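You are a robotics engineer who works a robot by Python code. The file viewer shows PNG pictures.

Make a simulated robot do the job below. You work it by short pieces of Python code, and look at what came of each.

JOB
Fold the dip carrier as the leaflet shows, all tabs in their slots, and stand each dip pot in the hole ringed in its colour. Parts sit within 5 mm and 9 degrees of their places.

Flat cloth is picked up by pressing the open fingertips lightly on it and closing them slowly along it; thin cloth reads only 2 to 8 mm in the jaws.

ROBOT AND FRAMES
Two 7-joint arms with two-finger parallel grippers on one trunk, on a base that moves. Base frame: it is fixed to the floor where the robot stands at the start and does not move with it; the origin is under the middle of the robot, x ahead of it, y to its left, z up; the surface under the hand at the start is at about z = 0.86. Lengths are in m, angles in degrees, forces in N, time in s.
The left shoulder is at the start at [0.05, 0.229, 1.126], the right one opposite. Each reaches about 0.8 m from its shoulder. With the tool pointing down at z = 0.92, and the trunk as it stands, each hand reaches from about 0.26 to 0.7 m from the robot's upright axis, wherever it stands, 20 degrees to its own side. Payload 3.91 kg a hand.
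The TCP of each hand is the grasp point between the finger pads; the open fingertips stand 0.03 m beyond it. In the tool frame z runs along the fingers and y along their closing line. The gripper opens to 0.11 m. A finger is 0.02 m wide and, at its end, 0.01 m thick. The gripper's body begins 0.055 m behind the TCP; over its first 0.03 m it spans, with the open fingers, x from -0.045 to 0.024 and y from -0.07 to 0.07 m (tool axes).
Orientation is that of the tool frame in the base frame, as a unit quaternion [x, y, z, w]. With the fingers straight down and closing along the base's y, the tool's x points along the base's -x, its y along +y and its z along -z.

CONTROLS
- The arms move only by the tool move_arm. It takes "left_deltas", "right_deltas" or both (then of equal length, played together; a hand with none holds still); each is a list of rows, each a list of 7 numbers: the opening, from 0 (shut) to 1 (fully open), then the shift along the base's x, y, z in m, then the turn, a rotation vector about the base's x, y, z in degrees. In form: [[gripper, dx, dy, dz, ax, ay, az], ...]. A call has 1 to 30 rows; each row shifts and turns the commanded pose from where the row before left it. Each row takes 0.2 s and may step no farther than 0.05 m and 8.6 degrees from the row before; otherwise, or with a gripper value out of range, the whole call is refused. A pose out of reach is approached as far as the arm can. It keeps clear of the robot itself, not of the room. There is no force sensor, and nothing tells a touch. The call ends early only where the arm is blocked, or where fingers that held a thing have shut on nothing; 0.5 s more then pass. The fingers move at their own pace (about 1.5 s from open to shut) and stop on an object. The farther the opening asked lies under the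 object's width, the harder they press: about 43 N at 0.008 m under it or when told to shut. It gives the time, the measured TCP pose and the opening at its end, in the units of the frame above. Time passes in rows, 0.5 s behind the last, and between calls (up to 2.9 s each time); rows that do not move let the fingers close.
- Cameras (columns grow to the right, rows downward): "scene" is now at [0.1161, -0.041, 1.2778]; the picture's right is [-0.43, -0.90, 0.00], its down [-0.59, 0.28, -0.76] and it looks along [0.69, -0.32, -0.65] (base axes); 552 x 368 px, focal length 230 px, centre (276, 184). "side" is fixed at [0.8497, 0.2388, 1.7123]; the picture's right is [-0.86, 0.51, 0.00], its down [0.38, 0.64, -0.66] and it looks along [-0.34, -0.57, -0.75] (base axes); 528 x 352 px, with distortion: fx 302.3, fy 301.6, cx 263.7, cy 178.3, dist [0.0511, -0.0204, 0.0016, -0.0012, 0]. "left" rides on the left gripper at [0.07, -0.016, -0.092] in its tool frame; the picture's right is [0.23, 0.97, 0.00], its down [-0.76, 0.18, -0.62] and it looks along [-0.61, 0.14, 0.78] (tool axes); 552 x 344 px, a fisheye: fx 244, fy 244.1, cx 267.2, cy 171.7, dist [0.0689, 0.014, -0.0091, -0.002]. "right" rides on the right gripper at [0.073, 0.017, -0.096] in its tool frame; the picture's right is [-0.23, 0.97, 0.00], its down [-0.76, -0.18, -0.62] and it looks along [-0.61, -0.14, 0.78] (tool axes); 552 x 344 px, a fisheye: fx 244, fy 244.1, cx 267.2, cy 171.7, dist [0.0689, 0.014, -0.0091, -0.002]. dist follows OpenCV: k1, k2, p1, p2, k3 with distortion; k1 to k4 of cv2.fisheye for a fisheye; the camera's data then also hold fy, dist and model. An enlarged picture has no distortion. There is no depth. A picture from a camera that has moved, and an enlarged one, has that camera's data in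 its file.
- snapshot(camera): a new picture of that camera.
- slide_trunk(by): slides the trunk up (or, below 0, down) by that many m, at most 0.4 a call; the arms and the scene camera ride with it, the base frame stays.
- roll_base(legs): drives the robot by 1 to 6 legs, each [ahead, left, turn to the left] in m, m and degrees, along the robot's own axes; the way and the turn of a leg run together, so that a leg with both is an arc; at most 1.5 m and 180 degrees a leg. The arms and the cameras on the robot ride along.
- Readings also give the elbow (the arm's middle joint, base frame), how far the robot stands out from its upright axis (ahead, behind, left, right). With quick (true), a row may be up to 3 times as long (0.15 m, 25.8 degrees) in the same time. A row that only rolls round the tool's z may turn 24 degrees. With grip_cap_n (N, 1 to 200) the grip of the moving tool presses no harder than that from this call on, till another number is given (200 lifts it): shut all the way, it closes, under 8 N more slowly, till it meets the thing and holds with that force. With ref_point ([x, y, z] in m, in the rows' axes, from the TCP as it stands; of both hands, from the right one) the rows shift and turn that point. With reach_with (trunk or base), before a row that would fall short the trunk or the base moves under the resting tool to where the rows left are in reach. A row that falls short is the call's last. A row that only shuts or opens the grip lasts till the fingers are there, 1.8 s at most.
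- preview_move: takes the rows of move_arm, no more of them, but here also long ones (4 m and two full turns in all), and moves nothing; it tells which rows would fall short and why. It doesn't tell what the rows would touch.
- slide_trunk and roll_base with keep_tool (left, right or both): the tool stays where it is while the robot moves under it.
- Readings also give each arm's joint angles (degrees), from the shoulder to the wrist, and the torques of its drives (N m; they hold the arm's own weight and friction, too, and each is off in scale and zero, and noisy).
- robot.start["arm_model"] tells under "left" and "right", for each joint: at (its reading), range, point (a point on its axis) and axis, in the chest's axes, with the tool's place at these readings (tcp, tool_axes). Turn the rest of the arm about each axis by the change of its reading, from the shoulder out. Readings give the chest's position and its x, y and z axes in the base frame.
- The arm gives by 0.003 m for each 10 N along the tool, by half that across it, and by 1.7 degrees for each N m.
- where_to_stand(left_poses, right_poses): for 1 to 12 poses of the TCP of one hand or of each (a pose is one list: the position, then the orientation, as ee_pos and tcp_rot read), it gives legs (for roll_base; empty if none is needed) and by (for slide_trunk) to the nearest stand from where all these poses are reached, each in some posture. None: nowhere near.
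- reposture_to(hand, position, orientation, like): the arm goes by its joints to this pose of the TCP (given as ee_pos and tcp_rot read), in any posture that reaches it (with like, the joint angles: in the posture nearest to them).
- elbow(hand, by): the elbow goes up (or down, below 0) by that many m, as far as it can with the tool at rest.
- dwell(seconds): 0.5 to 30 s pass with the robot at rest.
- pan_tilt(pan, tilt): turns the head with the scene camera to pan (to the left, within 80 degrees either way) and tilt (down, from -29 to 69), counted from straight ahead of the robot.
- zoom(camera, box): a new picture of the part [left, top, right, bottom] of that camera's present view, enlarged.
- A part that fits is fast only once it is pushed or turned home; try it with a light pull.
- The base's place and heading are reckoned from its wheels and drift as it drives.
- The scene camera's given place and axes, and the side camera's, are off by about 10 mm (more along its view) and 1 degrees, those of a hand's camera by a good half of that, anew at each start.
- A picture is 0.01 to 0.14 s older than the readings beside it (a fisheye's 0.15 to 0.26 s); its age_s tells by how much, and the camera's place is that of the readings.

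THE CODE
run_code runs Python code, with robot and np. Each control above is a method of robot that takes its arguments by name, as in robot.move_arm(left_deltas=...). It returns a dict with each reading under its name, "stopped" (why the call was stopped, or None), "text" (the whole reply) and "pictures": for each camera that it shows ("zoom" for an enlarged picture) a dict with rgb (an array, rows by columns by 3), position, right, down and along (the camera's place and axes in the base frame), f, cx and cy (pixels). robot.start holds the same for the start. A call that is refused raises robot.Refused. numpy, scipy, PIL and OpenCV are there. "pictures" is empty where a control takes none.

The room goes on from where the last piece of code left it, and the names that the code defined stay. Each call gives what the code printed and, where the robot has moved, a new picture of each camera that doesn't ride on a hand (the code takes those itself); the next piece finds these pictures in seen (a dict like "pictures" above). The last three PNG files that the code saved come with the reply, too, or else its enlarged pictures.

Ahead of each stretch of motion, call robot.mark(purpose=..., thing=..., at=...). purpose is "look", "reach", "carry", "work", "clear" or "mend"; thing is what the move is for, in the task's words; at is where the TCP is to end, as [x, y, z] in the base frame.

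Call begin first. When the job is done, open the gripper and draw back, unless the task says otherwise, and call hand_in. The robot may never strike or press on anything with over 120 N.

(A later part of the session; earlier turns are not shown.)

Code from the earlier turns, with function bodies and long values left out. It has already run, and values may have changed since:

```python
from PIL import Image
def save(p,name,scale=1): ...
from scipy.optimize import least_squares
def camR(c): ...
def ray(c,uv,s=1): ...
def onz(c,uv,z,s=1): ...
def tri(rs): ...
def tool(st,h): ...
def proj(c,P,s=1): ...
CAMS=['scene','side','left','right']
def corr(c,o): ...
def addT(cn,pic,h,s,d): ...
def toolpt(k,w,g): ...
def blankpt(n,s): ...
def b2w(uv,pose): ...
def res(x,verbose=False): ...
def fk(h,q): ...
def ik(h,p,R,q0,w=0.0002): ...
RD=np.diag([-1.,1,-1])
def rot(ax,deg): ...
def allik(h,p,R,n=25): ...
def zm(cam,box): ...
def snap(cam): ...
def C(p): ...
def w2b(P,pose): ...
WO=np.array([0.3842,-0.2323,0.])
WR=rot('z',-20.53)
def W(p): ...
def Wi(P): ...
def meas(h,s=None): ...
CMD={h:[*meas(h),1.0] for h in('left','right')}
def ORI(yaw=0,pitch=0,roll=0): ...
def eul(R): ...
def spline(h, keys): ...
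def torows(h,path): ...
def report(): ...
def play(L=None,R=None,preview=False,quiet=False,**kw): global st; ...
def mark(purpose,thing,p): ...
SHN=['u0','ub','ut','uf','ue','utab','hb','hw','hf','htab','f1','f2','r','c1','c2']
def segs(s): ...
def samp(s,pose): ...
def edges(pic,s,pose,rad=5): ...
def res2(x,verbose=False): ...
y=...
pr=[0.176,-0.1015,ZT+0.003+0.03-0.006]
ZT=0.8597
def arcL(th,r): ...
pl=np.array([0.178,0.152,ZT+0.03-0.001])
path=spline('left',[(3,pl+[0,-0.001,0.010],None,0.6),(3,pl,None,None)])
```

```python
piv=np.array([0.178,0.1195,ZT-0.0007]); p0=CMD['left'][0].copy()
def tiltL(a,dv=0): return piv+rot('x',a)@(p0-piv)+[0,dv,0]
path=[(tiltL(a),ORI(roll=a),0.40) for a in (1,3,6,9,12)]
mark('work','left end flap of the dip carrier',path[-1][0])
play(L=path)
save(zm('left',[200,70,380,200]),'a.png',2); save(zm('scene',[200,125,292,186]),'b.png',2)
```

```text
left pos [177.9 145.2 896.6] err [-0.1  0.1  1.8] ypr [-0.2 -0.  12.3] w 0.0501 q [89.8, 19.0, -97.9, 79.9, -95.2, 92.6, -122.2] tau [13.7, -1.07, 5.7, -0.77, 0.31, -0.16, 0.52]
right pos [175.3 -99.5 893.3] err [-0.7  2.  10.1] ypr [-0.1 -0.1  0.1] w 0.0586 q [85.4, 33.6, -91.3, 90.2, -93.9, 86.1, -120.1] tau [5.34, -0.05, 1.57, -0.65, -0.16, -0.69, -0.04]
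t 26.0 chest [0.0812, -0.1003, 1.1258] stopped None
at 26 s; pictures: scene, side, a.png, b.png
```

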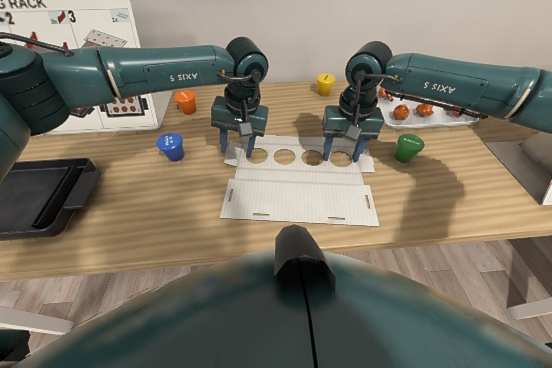

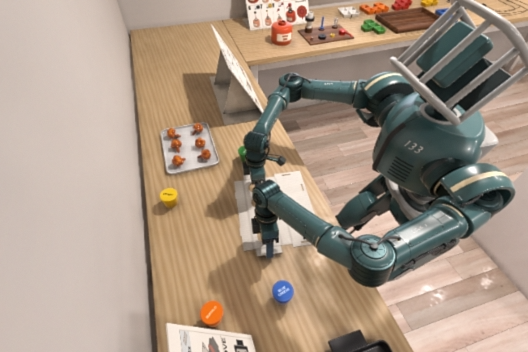

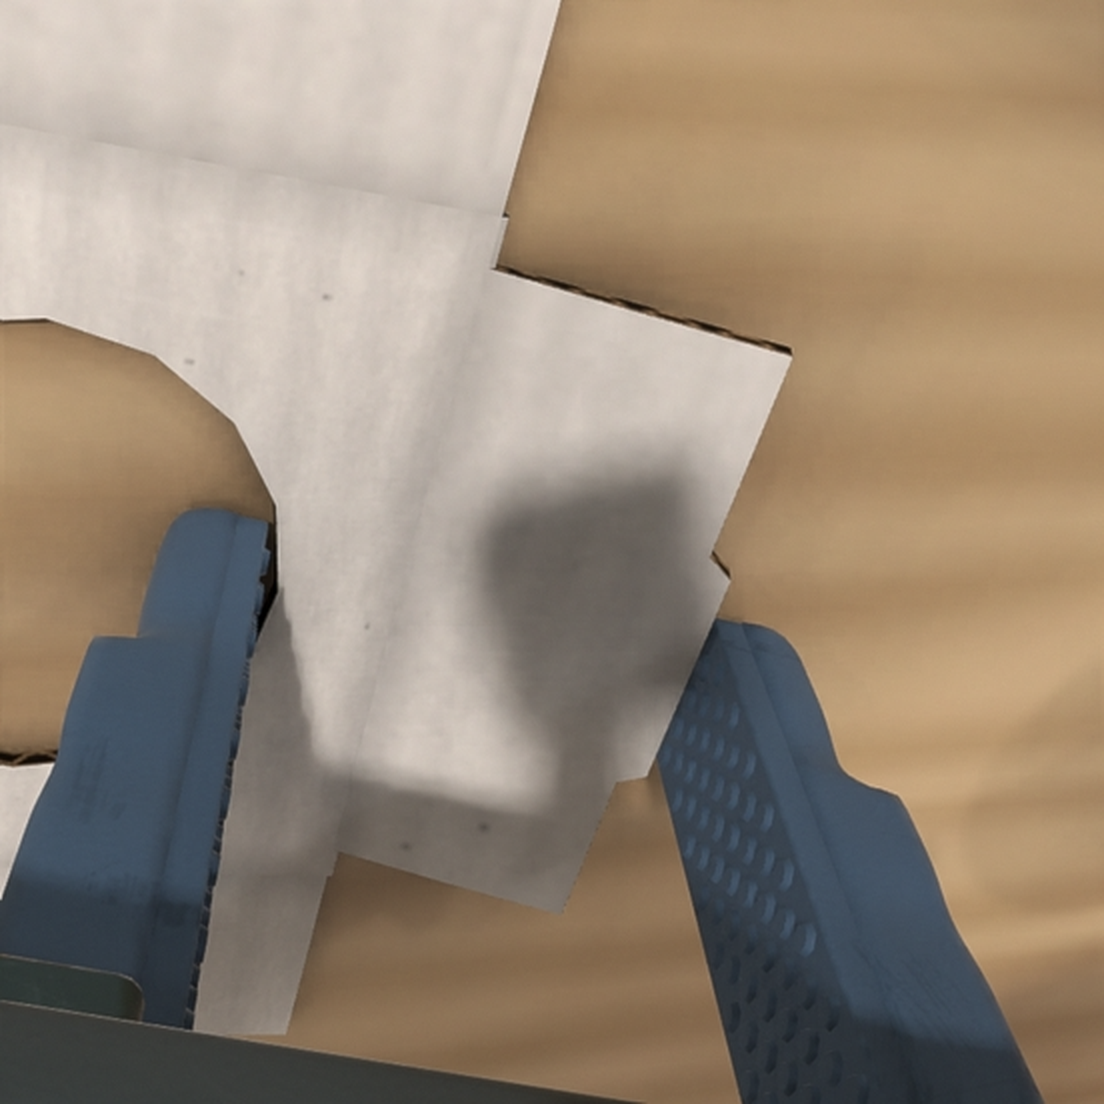

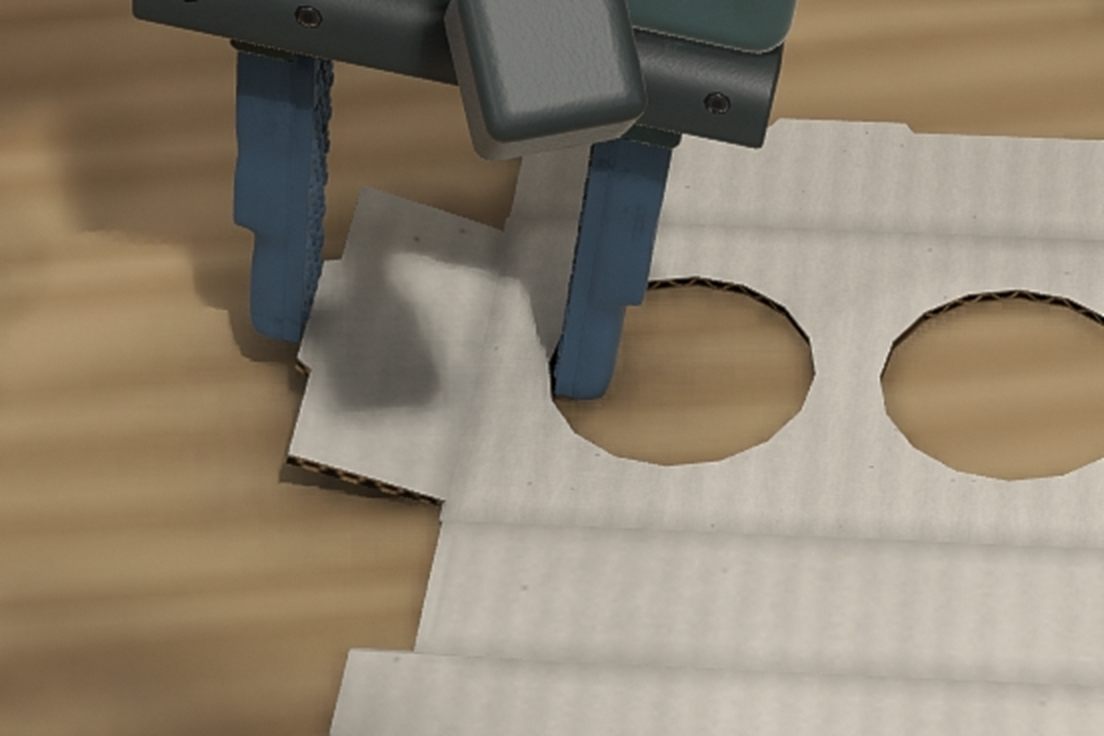

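```python
path=[(tiltL(a,dv),ORI(roll=a),0.36) for a,dv in ((14,-.0001),(18,-.0003),(23,-.0006),(27,-.001),(29,-.0012))]
mark('work','left end flap of the dip carrier',path[-1][0])
play(L=path)
save(zm('left',[200,70,380,200]),'a.png',2); B1=zm('scene',[200,125,292,186]); save(B1,'b.png',2)
```

```text
['stopped in row 5 (left hand): the held thing left the tool; the commanded pose is now the measured one']
left pos [176.6 132.9 901.4] err [-1.4  0.6  0.7] ypr [-0.1  0.2 28.3] w 0.0408 q [91.9, 8.2, -103.9, 72.6, -97.7, 102.5, -119.5] tau [14.47, 0.05, 5.46, -2.36, -0.41, 0.14, 0.16]
right pos [ 176.9 -101.2  891.5] err [0.9 0.3 8.3] ypr [-0.1  0.  -0. ] w 0.0586 q [85.5, 33.4, -91.3, 90.0, -93.7, 86.3, -120.2] tau [11.48, 0.27, 5.82, 0.22, 0.08, -0.08, -0.01]
t 27.7 chest [0.0813, -0.1016, 1.1257] stopped stopped in row 5 (left hand): the held thing left the tool; the commanded pose is now the measured one
Traceback (most recent call last):
  File "code21", line 3, in <module>
    play(L=path)
    ~~~~^^^^^^^^
  File "code15", line 41, in play
    report(); raise RuntimeError('stopped: '+str(st['stopped']))
              ^^^^^^^^^^^^^^^^^^^^^^^^^^^^^^^^^^^^^^^^^^^^^^^^^^
RuntimeError: stopped: stopped in row 5 (left hand): the held thing left the tool; the commanded pose is now the measured one
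at 28 s; pictures: scene, side
```

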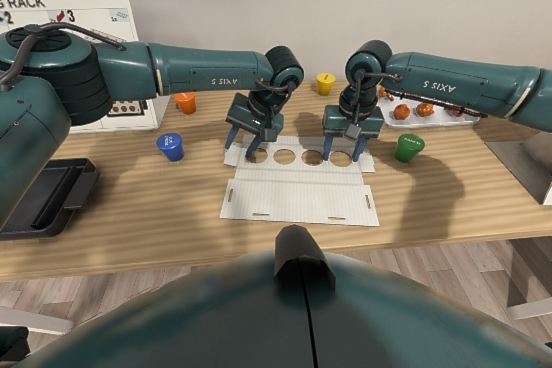

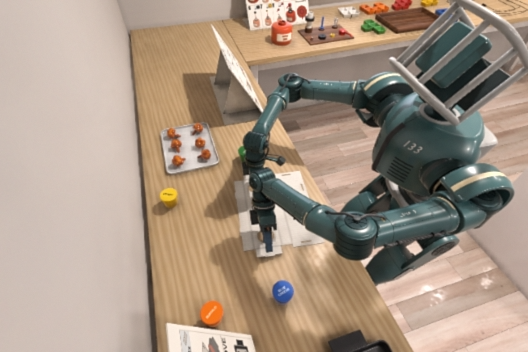

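```python
def resync():
    for h in('left','right'): CMD[h][0],CMD[h][1]=meas(h)
resync()
B2=zm('left',[200,70,380,200]);save(B2,'a.png',2); B1=zm('scene',[200,125,292,186]); save(B1,'b.png',2)
B3=zm('right',[400,20,552,150]); save(B3,'c.png',2)
```

```text
at 28 s; pictures: a.png, b.png, c.png
```

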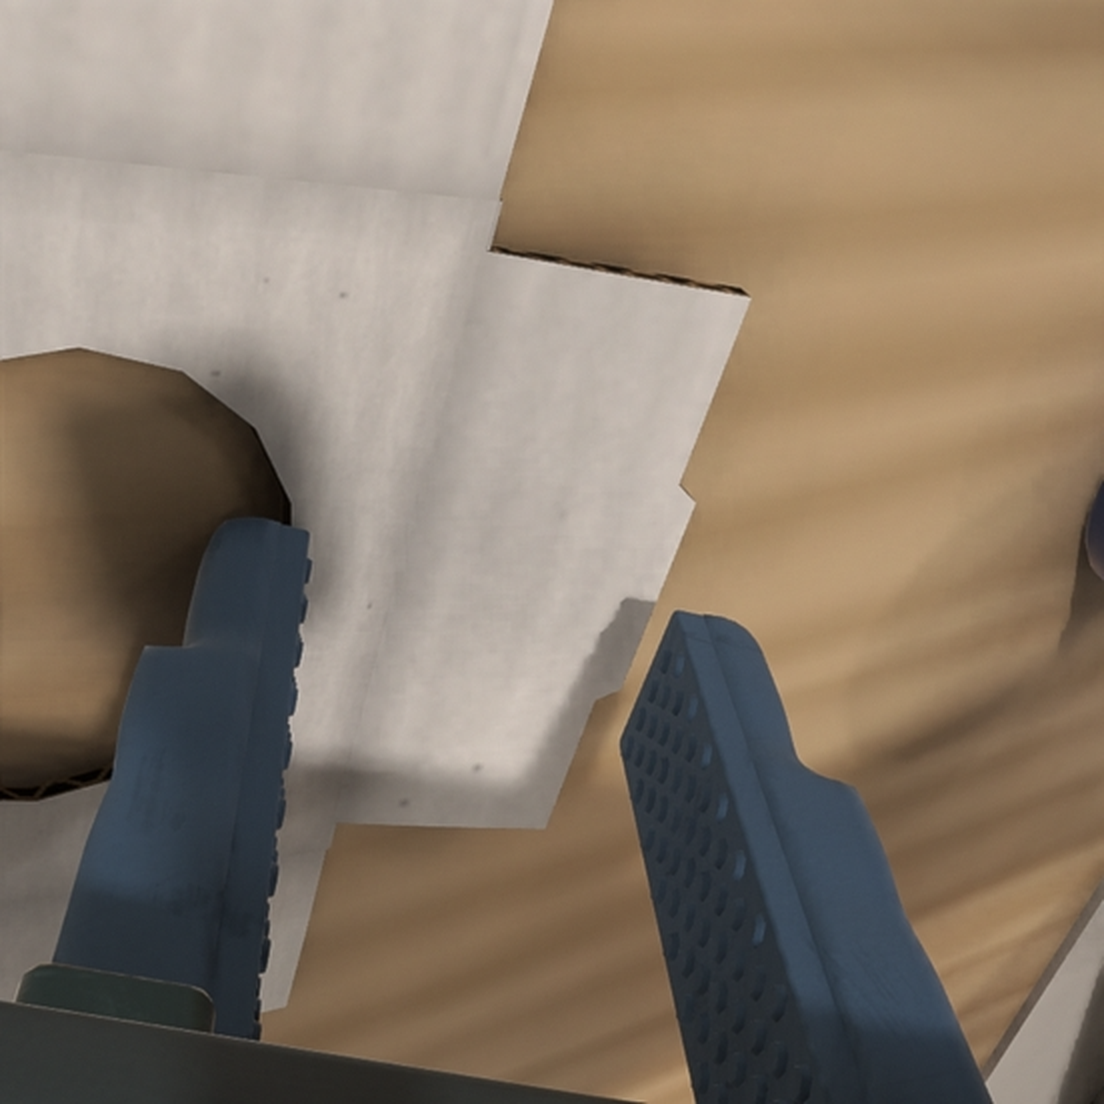

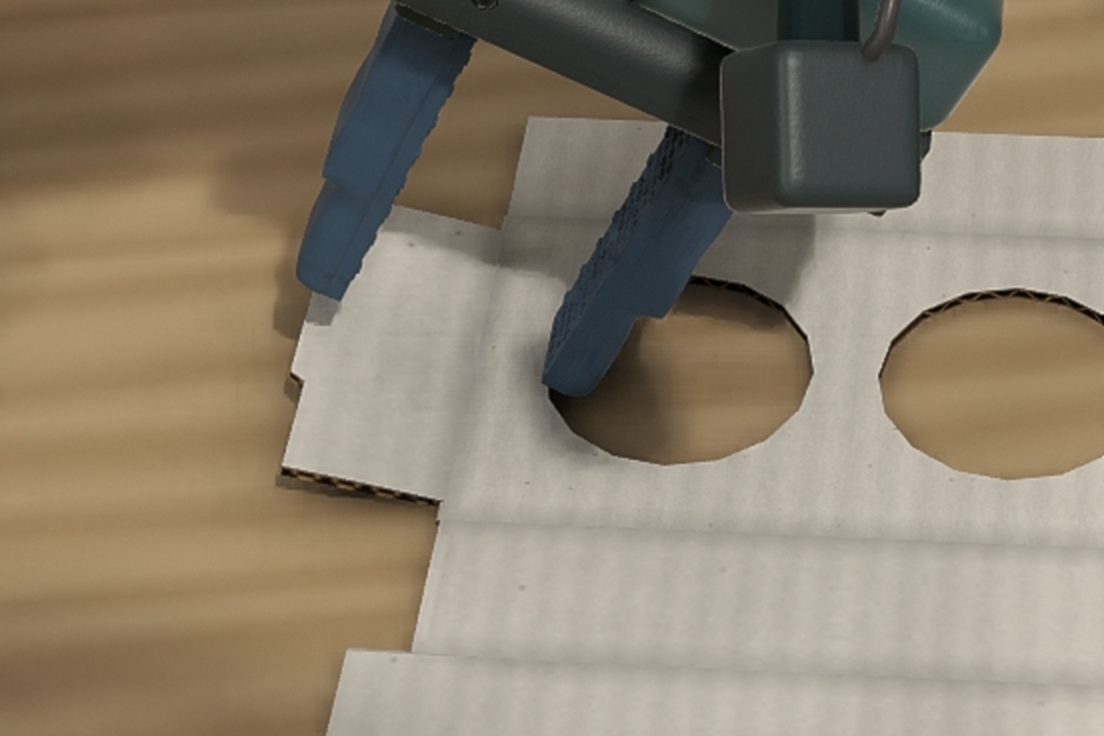

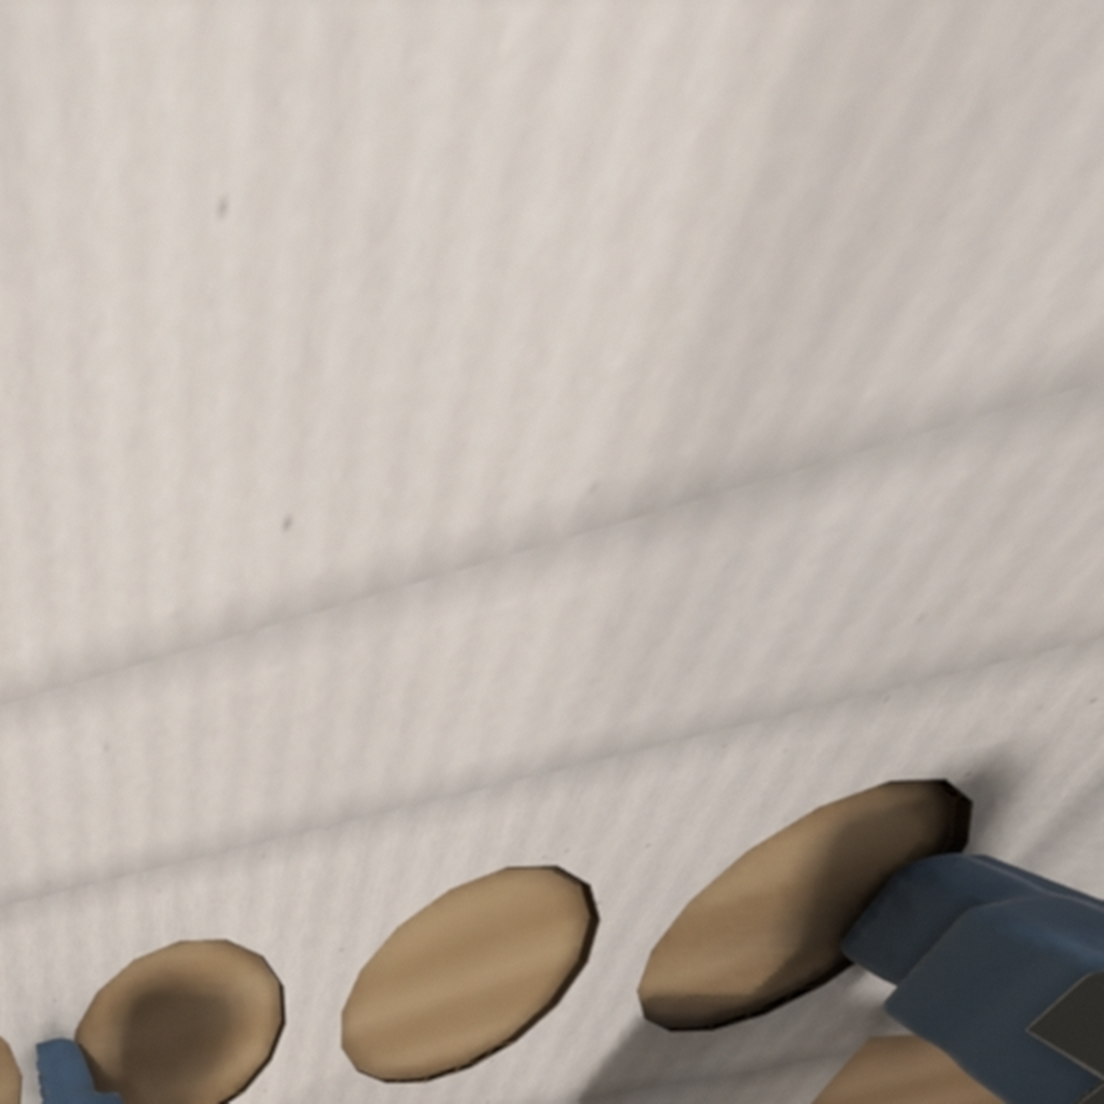

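```python
ZT=0.8593
def Bc(th,L=0.0352): t=np.radians(th); return np.array([L*np.cos(t)+.0015*np.sin(t),.0015+L*np.sin(t)-.0015*np.cos(t)])
def face(th,h): t=np.radians(th); return (h-.0015)/np.tan(t)+.0015/np.sin(t)
def PL(d,h): return np.array([0.178,0.1437+d-0.035,ZT+h+0.03])
pr=[0.176,-0.1015,0.883]
mark('mend','left end flap of the dip carrier',PL(0.038,0))
play(L=spline('left',[(5,PL(0.041,0.022),ORI(roll=3),0.636),(3,PL(0.0385,0.0),ORI(),None)]),R=spline('right',[(4,pr,ORI(),None)]),grip_cap_n=200)
save(zm('scene',[200,125,292,186]),'a.png',2)
path=[(PL(0.0335,0.0003),RD,0.636)]
for th_ in (12,16,23,32,42,52,60):
    b=Bc(th_); path.append((PL(b[0]-0.003,b[1]-0.007),RD,0.636))
for d_ in (0.011,0.006,0.001,face(100,.024)): path.append((PL(d_,0.024),RD,0.636))
mark('work','left end flap of the dip carrier',path[-1][0])
play(L=path)
B4=zm('scene',[200,125,292,186]); save(B4,'b.png',2); B5=zm('left',[200,60,420,220]); save(B5,'c.png',2)
```

```text
left pos [177.9 146.8 888.5] err [-0.1 -0.4 -0.8] ypr [-0.1  0.1 -0. ] w 0.07 q [86.6, 25.6, -93.3, 82.9, -92.3, 85.0, -125.6] tau [13.36, 0.08, 5.92, -0.91, -0.02, -0.09, 0.16]
right pos [ 176.5 -100.9  891.4] err [0.5 0.6 8.4] ypr [-0.1 -0.5  0.1] w 0.0586 q [85.4, 33.6, -91.3, 90.4, -94.2, 85.9, -119.9] tau [4.82, -0.34, 0.94, -0.26, 0.25, -0.13, -0.05]
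t 30.1 chest [0.0797, -0.1009, 1.1254] stopped None
left pos [178.5 106.8 913.1] err [ 0.5  0.5 -0.2] ypr [-0.1 -0.1  0.2] w 0.0702 q [88.5, 19.6, -92.1, 80.2, -91.1, 87.4, -122.4] tau [14.53, -1.92, 6.68, -0.24, 0.58, -0.23, 0.25]
right pos [ 176.5 -101.   891.4] err [0.5 0.5 8.4] ypr [-0.2 -0.5  0.1] w 0.0586 q [85.4, 33.6, -91.2, 90.4, -94.2, 86.0, -119.9] tau [4.83, -0.49, 0.9, -0.22, 0.16, -0.21, -0.06]
t 32.8 chest [0.08, -0.1008, 1.1253] stopped None
at 33 s; pictures: scene, side, a.png, b.png, c.png
```

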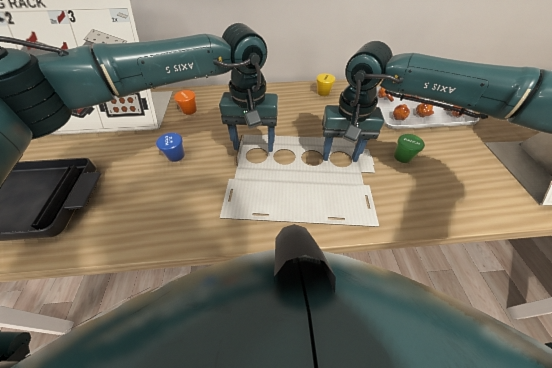

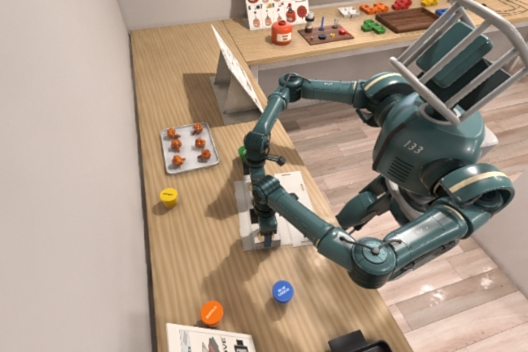

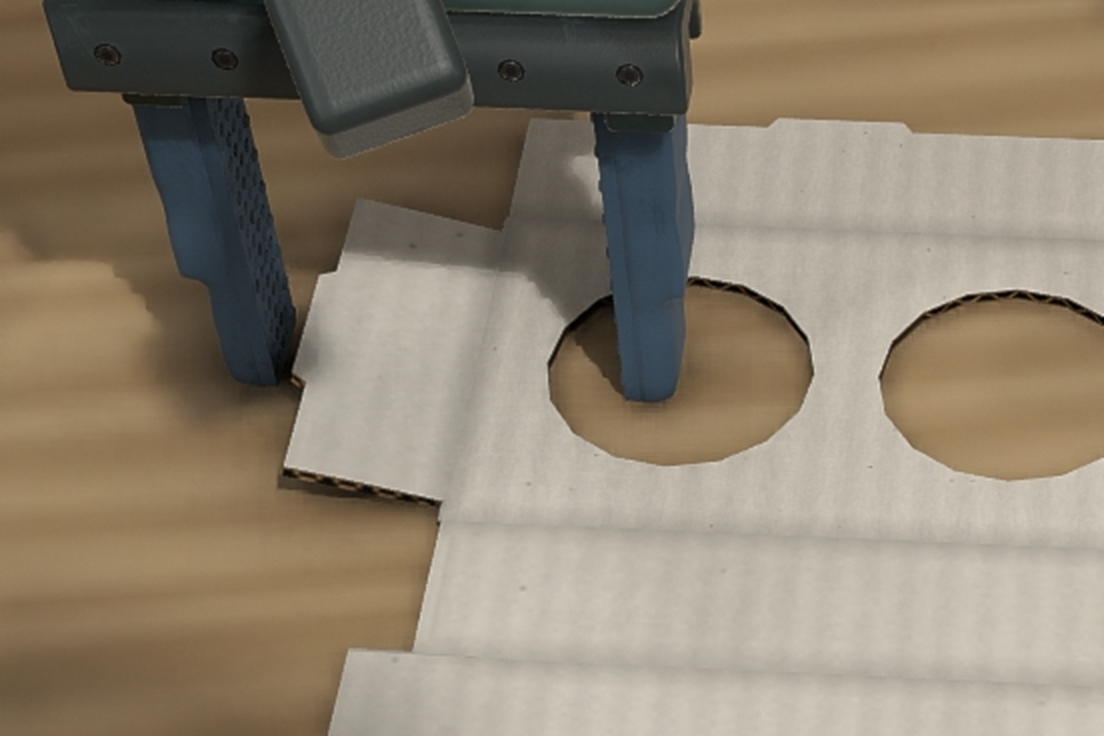

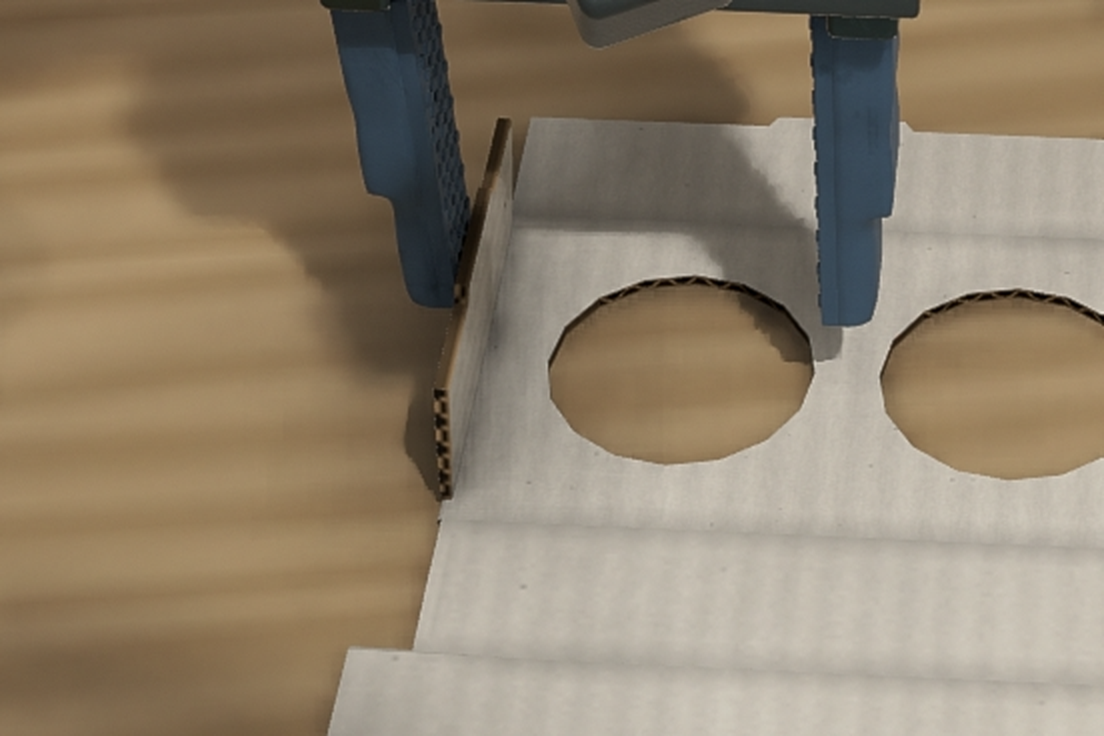

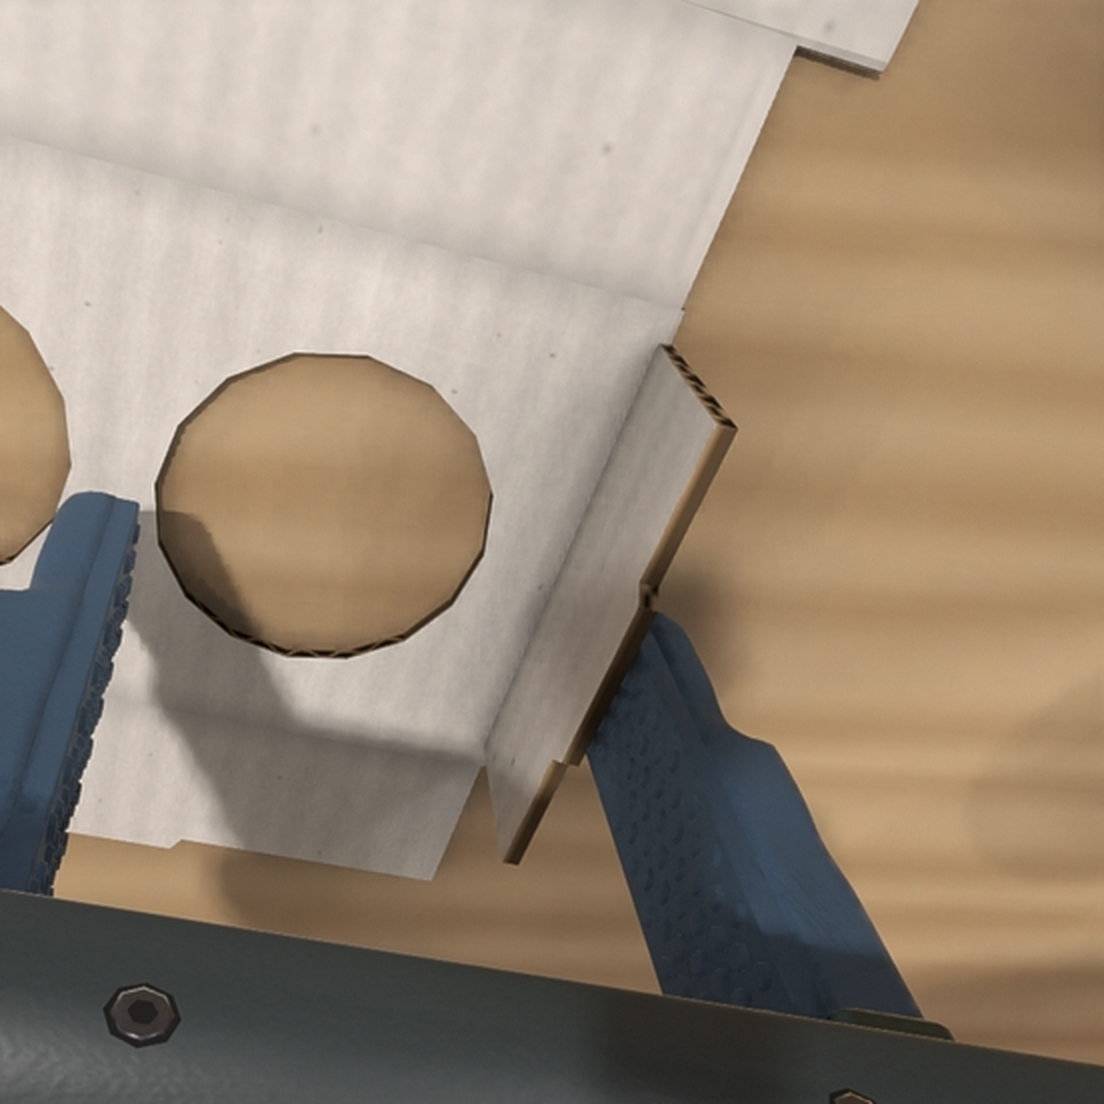

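```python
mark('clear','left end flap of the dip carrier',PL(0.016,0.024))
play(L=spline('left',[(3,PL(0.016,0.024),None,None)]))
B6=zm('scene',[200,125,292,186]); save(B6,'a.png',2); B7=zm('left',[200,60,420,220]); save(B7,'b.png',2)
def res3(x): return np.r_[res2(x),[(x[47]-0.8617)/0.0004]*6]
sol=least_squares(res3,y,x_scale=0.01,loss='soft_l1'); y=sol.x
OFF={k:y[6*i:6*i+6] for i,k in enumerate(CAMS)}
print(y[:24].reshape(4,6)); print(dict(zip(SHN,(y[29:44]*1000).round(1).tolist())))
print(Wi([y[48],y[49],y[47]]),np.degrees(y[50])); SH=y[29:44].copy(); POSE=np.r_[y[48:51],y[47]]
```

```text
left pos [179.4 124.1 912.3] err [ 1.4 -0.6 -1. ] ypr [-0.1 -0.2 -0.2] w 0.0701 q [88.4, 22.5, -92.0, 81.7, -91.0, 87.2, -123.7] tau [15.62, -0.35, 6.78, -0.69, 0.18, 0.18, 0.15]
right pos [ 176.5 -101.   891.4] err [0.5 0.5 8.4] ypr [-0.2 -0.5  0.1] w 0.0586 q [85.4, 33.6, -91.3, 90.4, -94.2, 86.0, -119.8] tau [4.75, -0.36, 0.83, -0.32, 0.19, -0.17, -0.11]
t 33.8 chest [0.0799, -0.1009, 1.1253] stopped None
[[-0.0071  0.0034 -0.0051  0.0015 -0.0064 -0.0064]
 [-0.0009 -0.001   0.0077  0.001  -0.002  -0.0107]
 [-0.0095 -0.0004 -0.017   0.0167  0.0033 -0.0045]
 [ 0.0027 -0.003  -0.0046 -0.0014  0.008  -0.0014]]
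{'u0': -0.7, 'ub': 100.1, 'ut': 133.1, 'uf': 221.3, 'ue': 253.4, 'utab': 256.6, 'hb': 156.0, 'hw': 144.0, 'hf': 176.0, 'htab': 179.2, 'f1': 138.1, 'f2': 216.3, 'r': 27.4, 'c1': 34.0, 'c2': 101.9}
[-0.0007 -0.0006  0.8616] -20.57303799321301
at 34 s; pictures: scene, side, a.png, b.png
```

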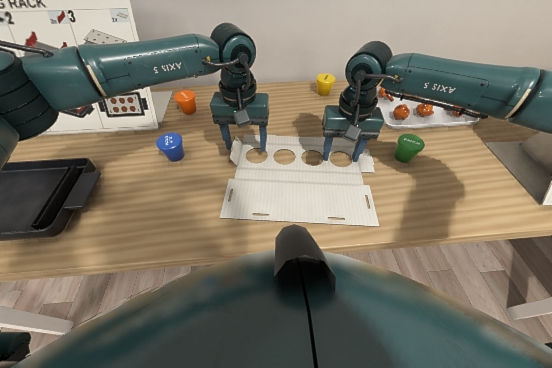

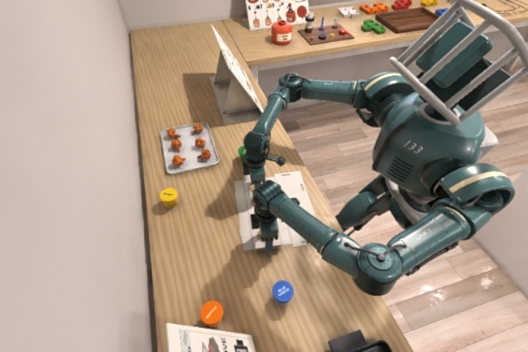

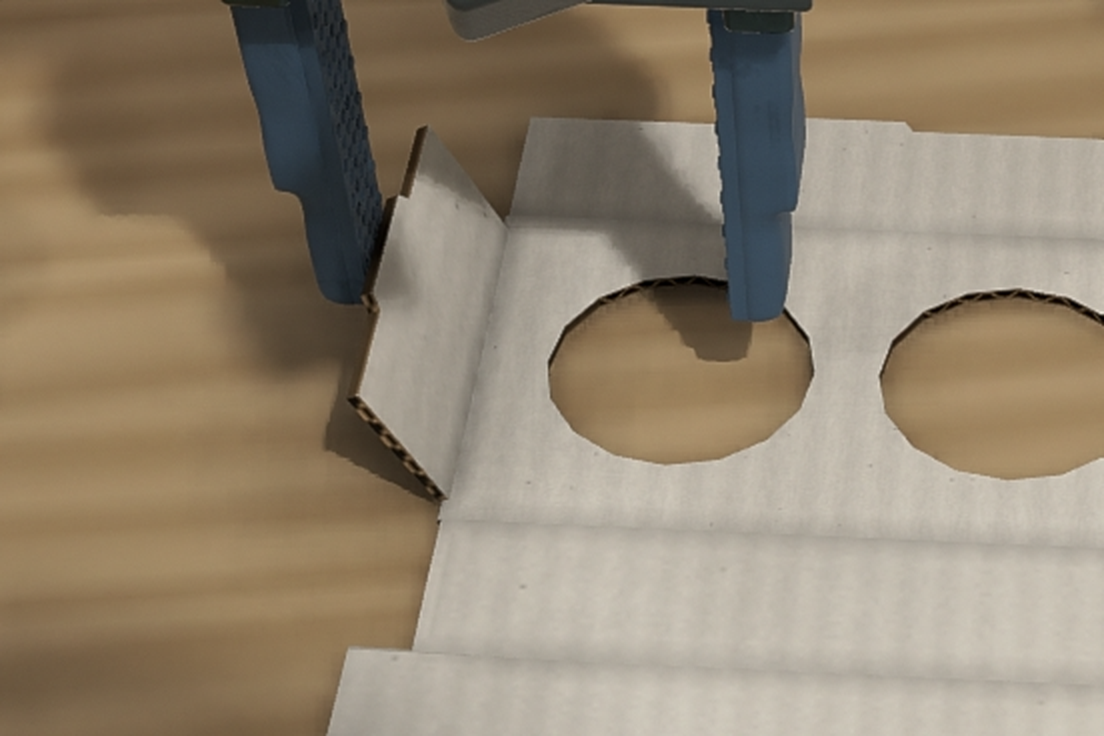

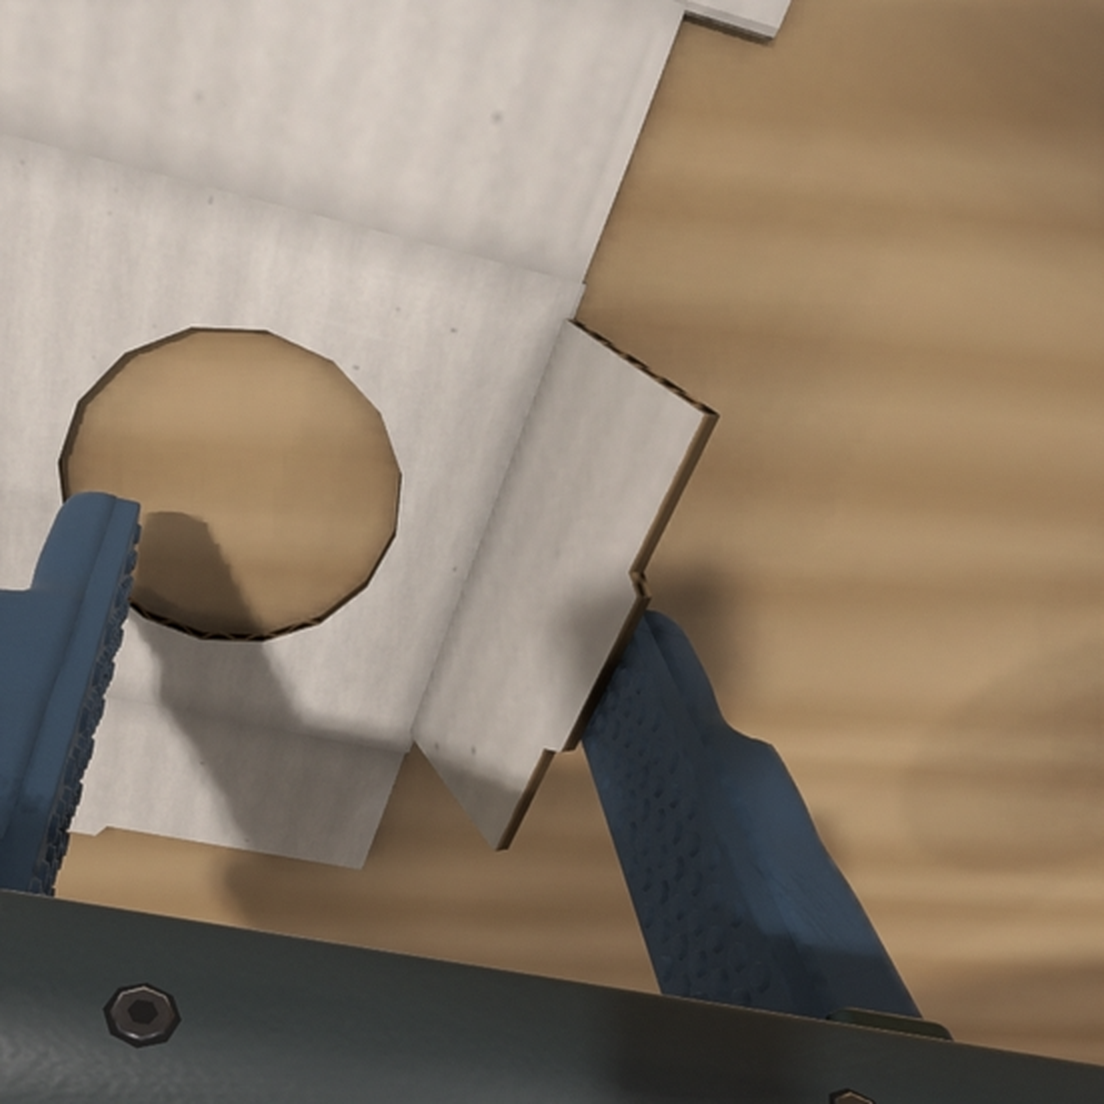

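```python
from PIL import ImageDraw
G=dict(u0=-.0007,ub=.0995,ut=.1331,uf=.2213,ue=.2534,utab=.2566,hb=.156,hw=.144,hv=.144,hf=.176,htab=.1792,f1=.1381,f2=.2163,t=.003,uc=.1772,r=.0274)
def Tr(R,p): 
    T=np.eye(4);T[:3,:3]=R;T[:3,3]=np.array(p)-R@np.array(p);return T
# state: u,v,z(table),yaw, a_back,a_top,a_front,a_left,a_right, pitch, roll (work frame)
def frames(s):
    B=np.eye(4);B[:3,:3]=rot('z',s[3])@rot('y',-s[9])@rot('x',s[10]);B[:3,3]=s[:3]; h=G['t']/2
    K=B@Tr(rot('y',-s[4]),[G['ub'],0,h]); T=K@Tr(rot('y',-s[5]),[G['ut'],0,h])
    return dict(base=B,back=K,top=T,front=T@Tr(rot('y',-s[6]),[G['uf'],0,h]),L=T@Tr(rot('x',s[7]),[0,G['hv'],h]),R=T@Tr(rot('x',-s[8]),[0,-G['hv'],h]))
def mp(s,panel,p): T=frames(s)[panel]; return np.atleast_2d(p)@T[:3,:3].T+T[:3,3]
def polys():
    g=G; uc=g['uc']; P=[]
    P.append(('base',[(g['u0'],-g['hb']),(g['u0'],g['hb']),(g['ub'],g['hb']),(g['ub'],-g['hb'])]))
    for sg in(1,-1):
        P.append(('base',[(.0086,sg*.058),(.0137,sg*.058),(.0137,sg*.0922),(.0086,sg*.0922)]))
        P.append(('base',[(.0385,sg*.1414),(.0722,sg*.1414),(.0722,sg*.1466),(.0385,sg*.1466)]))
        P.append(('L' if sg>0 else 'R',[(a,sg*b) for a,b in[(g['f1'],g['hv']),(g['f1'],g['hf']),(uc-.016,g['hf']),(uc-.014,g['htab']),(uc+.014,g['htab']),(uc+.016,g['hf']),(g['f2'],g['hf']),(g['f2'],g['hv'])]]))
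        for c in(.034,.1019): P.append(('top',[(uc+g['r']*np.cos(k*np.pi/8),sg*c+g['r']*np.sin(k*np.pi/8)) for k in range(16)]))
    P.append(('back',[(g['ub'],-g['hw']),(g['ub'],g['hw']),(g['ut'],g['hw']),(g['ut'],-g['hw'])]))
    P.append(('top',[(g['ut'],-g['hw']),(g['ut'],g['hw']),(g['uf'],g['hw']),(g['uf'],-g['hw'])]))
    half=[(g['uf'],g['hw']),(g['ue'],g['hw']),(g['ue'],.091),(g['utab'],.089),(g['utab'],.061),(g['ue'],.059)]
    P.append(('front',half+[(a,-b) for a,b in half[::-1]]))
    return P
def pw(pic,P,s=2): return proj(C(pic),np.atleast_2d(P)@WR.T+WO,s)
def overlay(pic,s,name,sc=2,extra=None):
    im=Image.fromarray(pic['rgb']); im=im.resize((im.width*sc,im.height*sc),Image.LANCZOS); d=ImageDraw.Draw(im); c=C(pic)
    for pn,pl in polys():
        for z,col in((G['t'],(255,0,0)),(0,(0,120,255))):
            if pn=='base' and z==0: continue
            P=mp(s,pn,[(a,b,z) for a,b in pl+pl[:1]]); uv=pw(pic,P,sc); dep=(P@WR.T+WO-c['position'])@c['along']
            for i in range(len(uv)-1):
                if min(dep[i],dep[i+1])>0.01: d.line([tuple(uv[i]),tuple(uv[i+1])],fill=col)
    if extra is not None:
        for q in pw(pic,extra,sc): d.ellipse([q[0]-3,q[1]-3,q[0]+3,q[1]+3],outline=(0,255,0))
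    im.save(name)
def fit(s0,free,O,verbose=True):
    # O: list of (pic, panel, point, uv at 2x)
    s0=np.array(s0,float); sc=np.array([.001]*3+[1]*8)
    def f(z):
        s=s0.copy(); s[free]+=z*sc[free]
        return np.concatenate([pw(pic,mp(s,pn,p))[0]-uv for pic,pn,p,uv in O])
    so=least_squares(f,np.zeros(len(free))); s=s0.copy(); s[free]+=so.x*sc[free]
    if verbose: print('state',(s[:3]*1000).round(1),s[3:].round(1),'res',so.fun.round(0))
    return s
ST=np.array([-.0007,-.0006,.8586,-.04,0,0,0,66,0,0,0]); t=G['t']
def flapobs(pic,side,ni,no,fi,fo,c1=None,c2=None,c3=None):
    sg=1 if side=='L' else -1; g=G
    O=[(pic,side,(g['f1'],sg*g['hf'],t),ni),(pic,side,(g['f1'],sg*g['hf'],0),no),(pic,side,(g['f2'],sg*g['hf'],t),fi),(pic,side,(g['f2'],sg*g['hf'],0),fo),
       (pic,'front',(g['ue'],sg*g['hw'],t),c1),(pic,'top',(g['ut'],sg*.1445,t),c2),(pic,'base',(.1,sg*g['hb'],t),c3)]
    return [o for o in O if o[3] is not None]
fit(ST,[0,1,7],flapobs(B4,'L',(447,390),(434,390),(511,119),(499,118),(531,118),(440,519),(349,647)))
fit(ST,[0,1,2,7],flapobs(B5,'L',(722,425),(738,429),(502,861),(517,864),(432,880),(685,310)))
fit(ST,[0,1,7],flapobs(B6,'L',(359,396),(348,400),(428,126),(417,129),(531,118),(440,519),(349,647)))
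ST=fit(ST,[0,1,2,7],flapobs(B7,'L',(706,414),(719,415),(498,850),(512,849),(362,868),(586,284)))
overlay(B7,ST,'a.png')
save(zm('left',[290,115,370,185]),'b.png',2)
```

```text
state [ -1.   -0.1 858.6] [-0.   0.   0.   0.  95.6  0.   0.   0. ] res [ 2.  2. -1. -0.  1.  0. -2. -0.  1. -2. -1. -0.  0. -0.]
state [ -0.6  -2.1 859.1] [-0.   0.   0.   0.  90.8  0.   0.   0. ] res [-4. -2.  2. -0.  1.  0.  3.  1. -1.  1. -0.  1.]
state [ -0.9  -0.1 858.6] [-0.  0.  0.  0. 64.  0.  0.  0.] res [ 0.  1. -2.  1.  1. -1.  0.  1.  1. -1. -1. -0. -0. -0.]
state [ -0.7  -1.5 859.1] [-0.   0.   0.   0.  64.3  0.   0.   0. ] res [-1. -1.  3. -1. -1. -0. -1. -2.  0.  1. -0.  2.]
at 34 s; pictures: a.png, b.png
```

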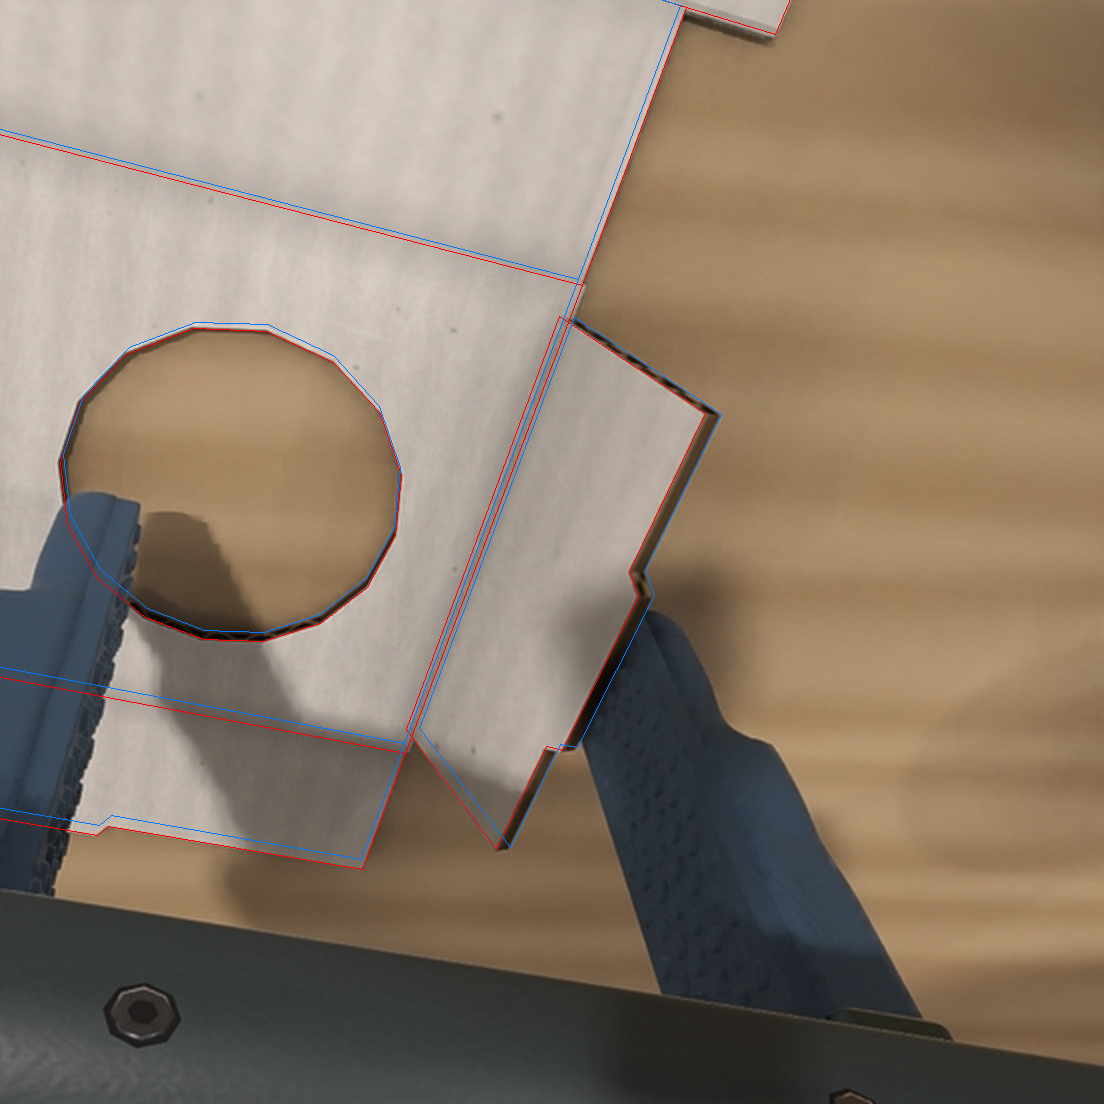

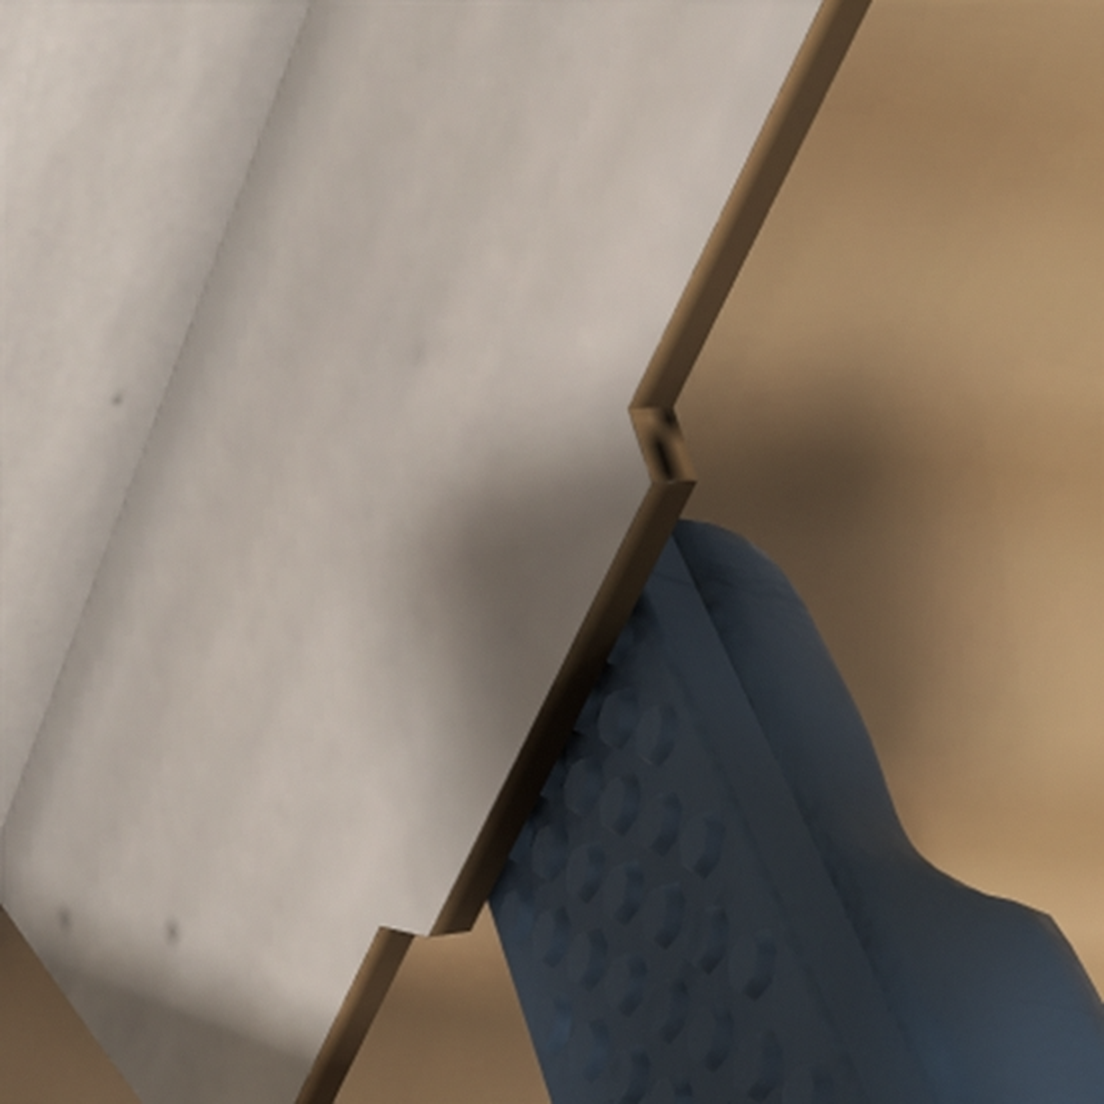

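```python
path=[(PL(0.009,0.024),RD,0.636)]+[(PL(*Bc(a,r_)),RD,0.636) for a,r_ in ((90,.0235),(104,.024),(116,.0245),(125,.025),(129,.025))]
mark('work','left end flap of the dip carrier',path[-1][0])
play(L=path)
B8=zm('scene',[200,125,292,186]); save(B8,'a.png',2); B9=zm('left',[200,60,420,220]); save(B9,'b.png',2)
path=[(PL(*Bc(a,r_)),RD,0.636) for a,r_ in ((118,.025),(95,.0245))]+[(PL(0.010,0.025),RD,0.636),(PL(0.015,0.025),RD,0.636)]
mark('clear','left end flap of the dip carrier',path[-1][0])
play(L=path)
B10=zm('scene',[200,125,292,186]); save(B10,'c.png',2); B11=zm('left',[200,60,420,220])
```

```text
left pos [179.1  94.9 911.5] err [1.1 0.8 0.3] ypr [ 0.1 -0.1  0.1] w 0.0702 q [88.3, 17.6, -92.0, 78.9, -91.2, 87.4, -121.7] tau [14.83, -1.64, 6.77, -0.94, 0.17, -0.39, 0.16]
right pos [ 176.5 -101.   891.4] err [0.5 0.5 8.4] ypr [-0.2 -0.5  0.1] w 0.0586 q [85.4, 33.6, -91.3, 90.4, -94.2, 86.0, -119.9] tau [4.82, -0.19, 1.01, -0.14, 0.24, -0.23, -0.1]
t 35.3 chest [0.0799, -0.1008, 1.1253] stopped None
left pos [178.6 124.4 913. ] err [ 0.6  0.7 -1.3] ypr [-0.1 -0.1  0. ] w 0.0702 q [88.4, 22.4, -91.8, 81.8, -91.1, 87.4, -123.7] tau [15.5, -0.32, 6.75, -1.17, 0.16, 0.2, 0.11]
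right pos [ 176.5 -101.   891.4] err [0.5 0.5 8.4] ypr [-0.2 -0.5  0.1] w 0.0586 q [85.4, 33.6, -91.3, 90.4, -94.2, 86.0, -119.8] tau [4.77, -0.35, 0.94, -0.23, 0.17, -0.2, -0.1]
t 36.4 chest [0.0799, -0.1009, 1.1253] stopped None
at 36 s; pictures: scene, side, a.png, b.png, c.png
```

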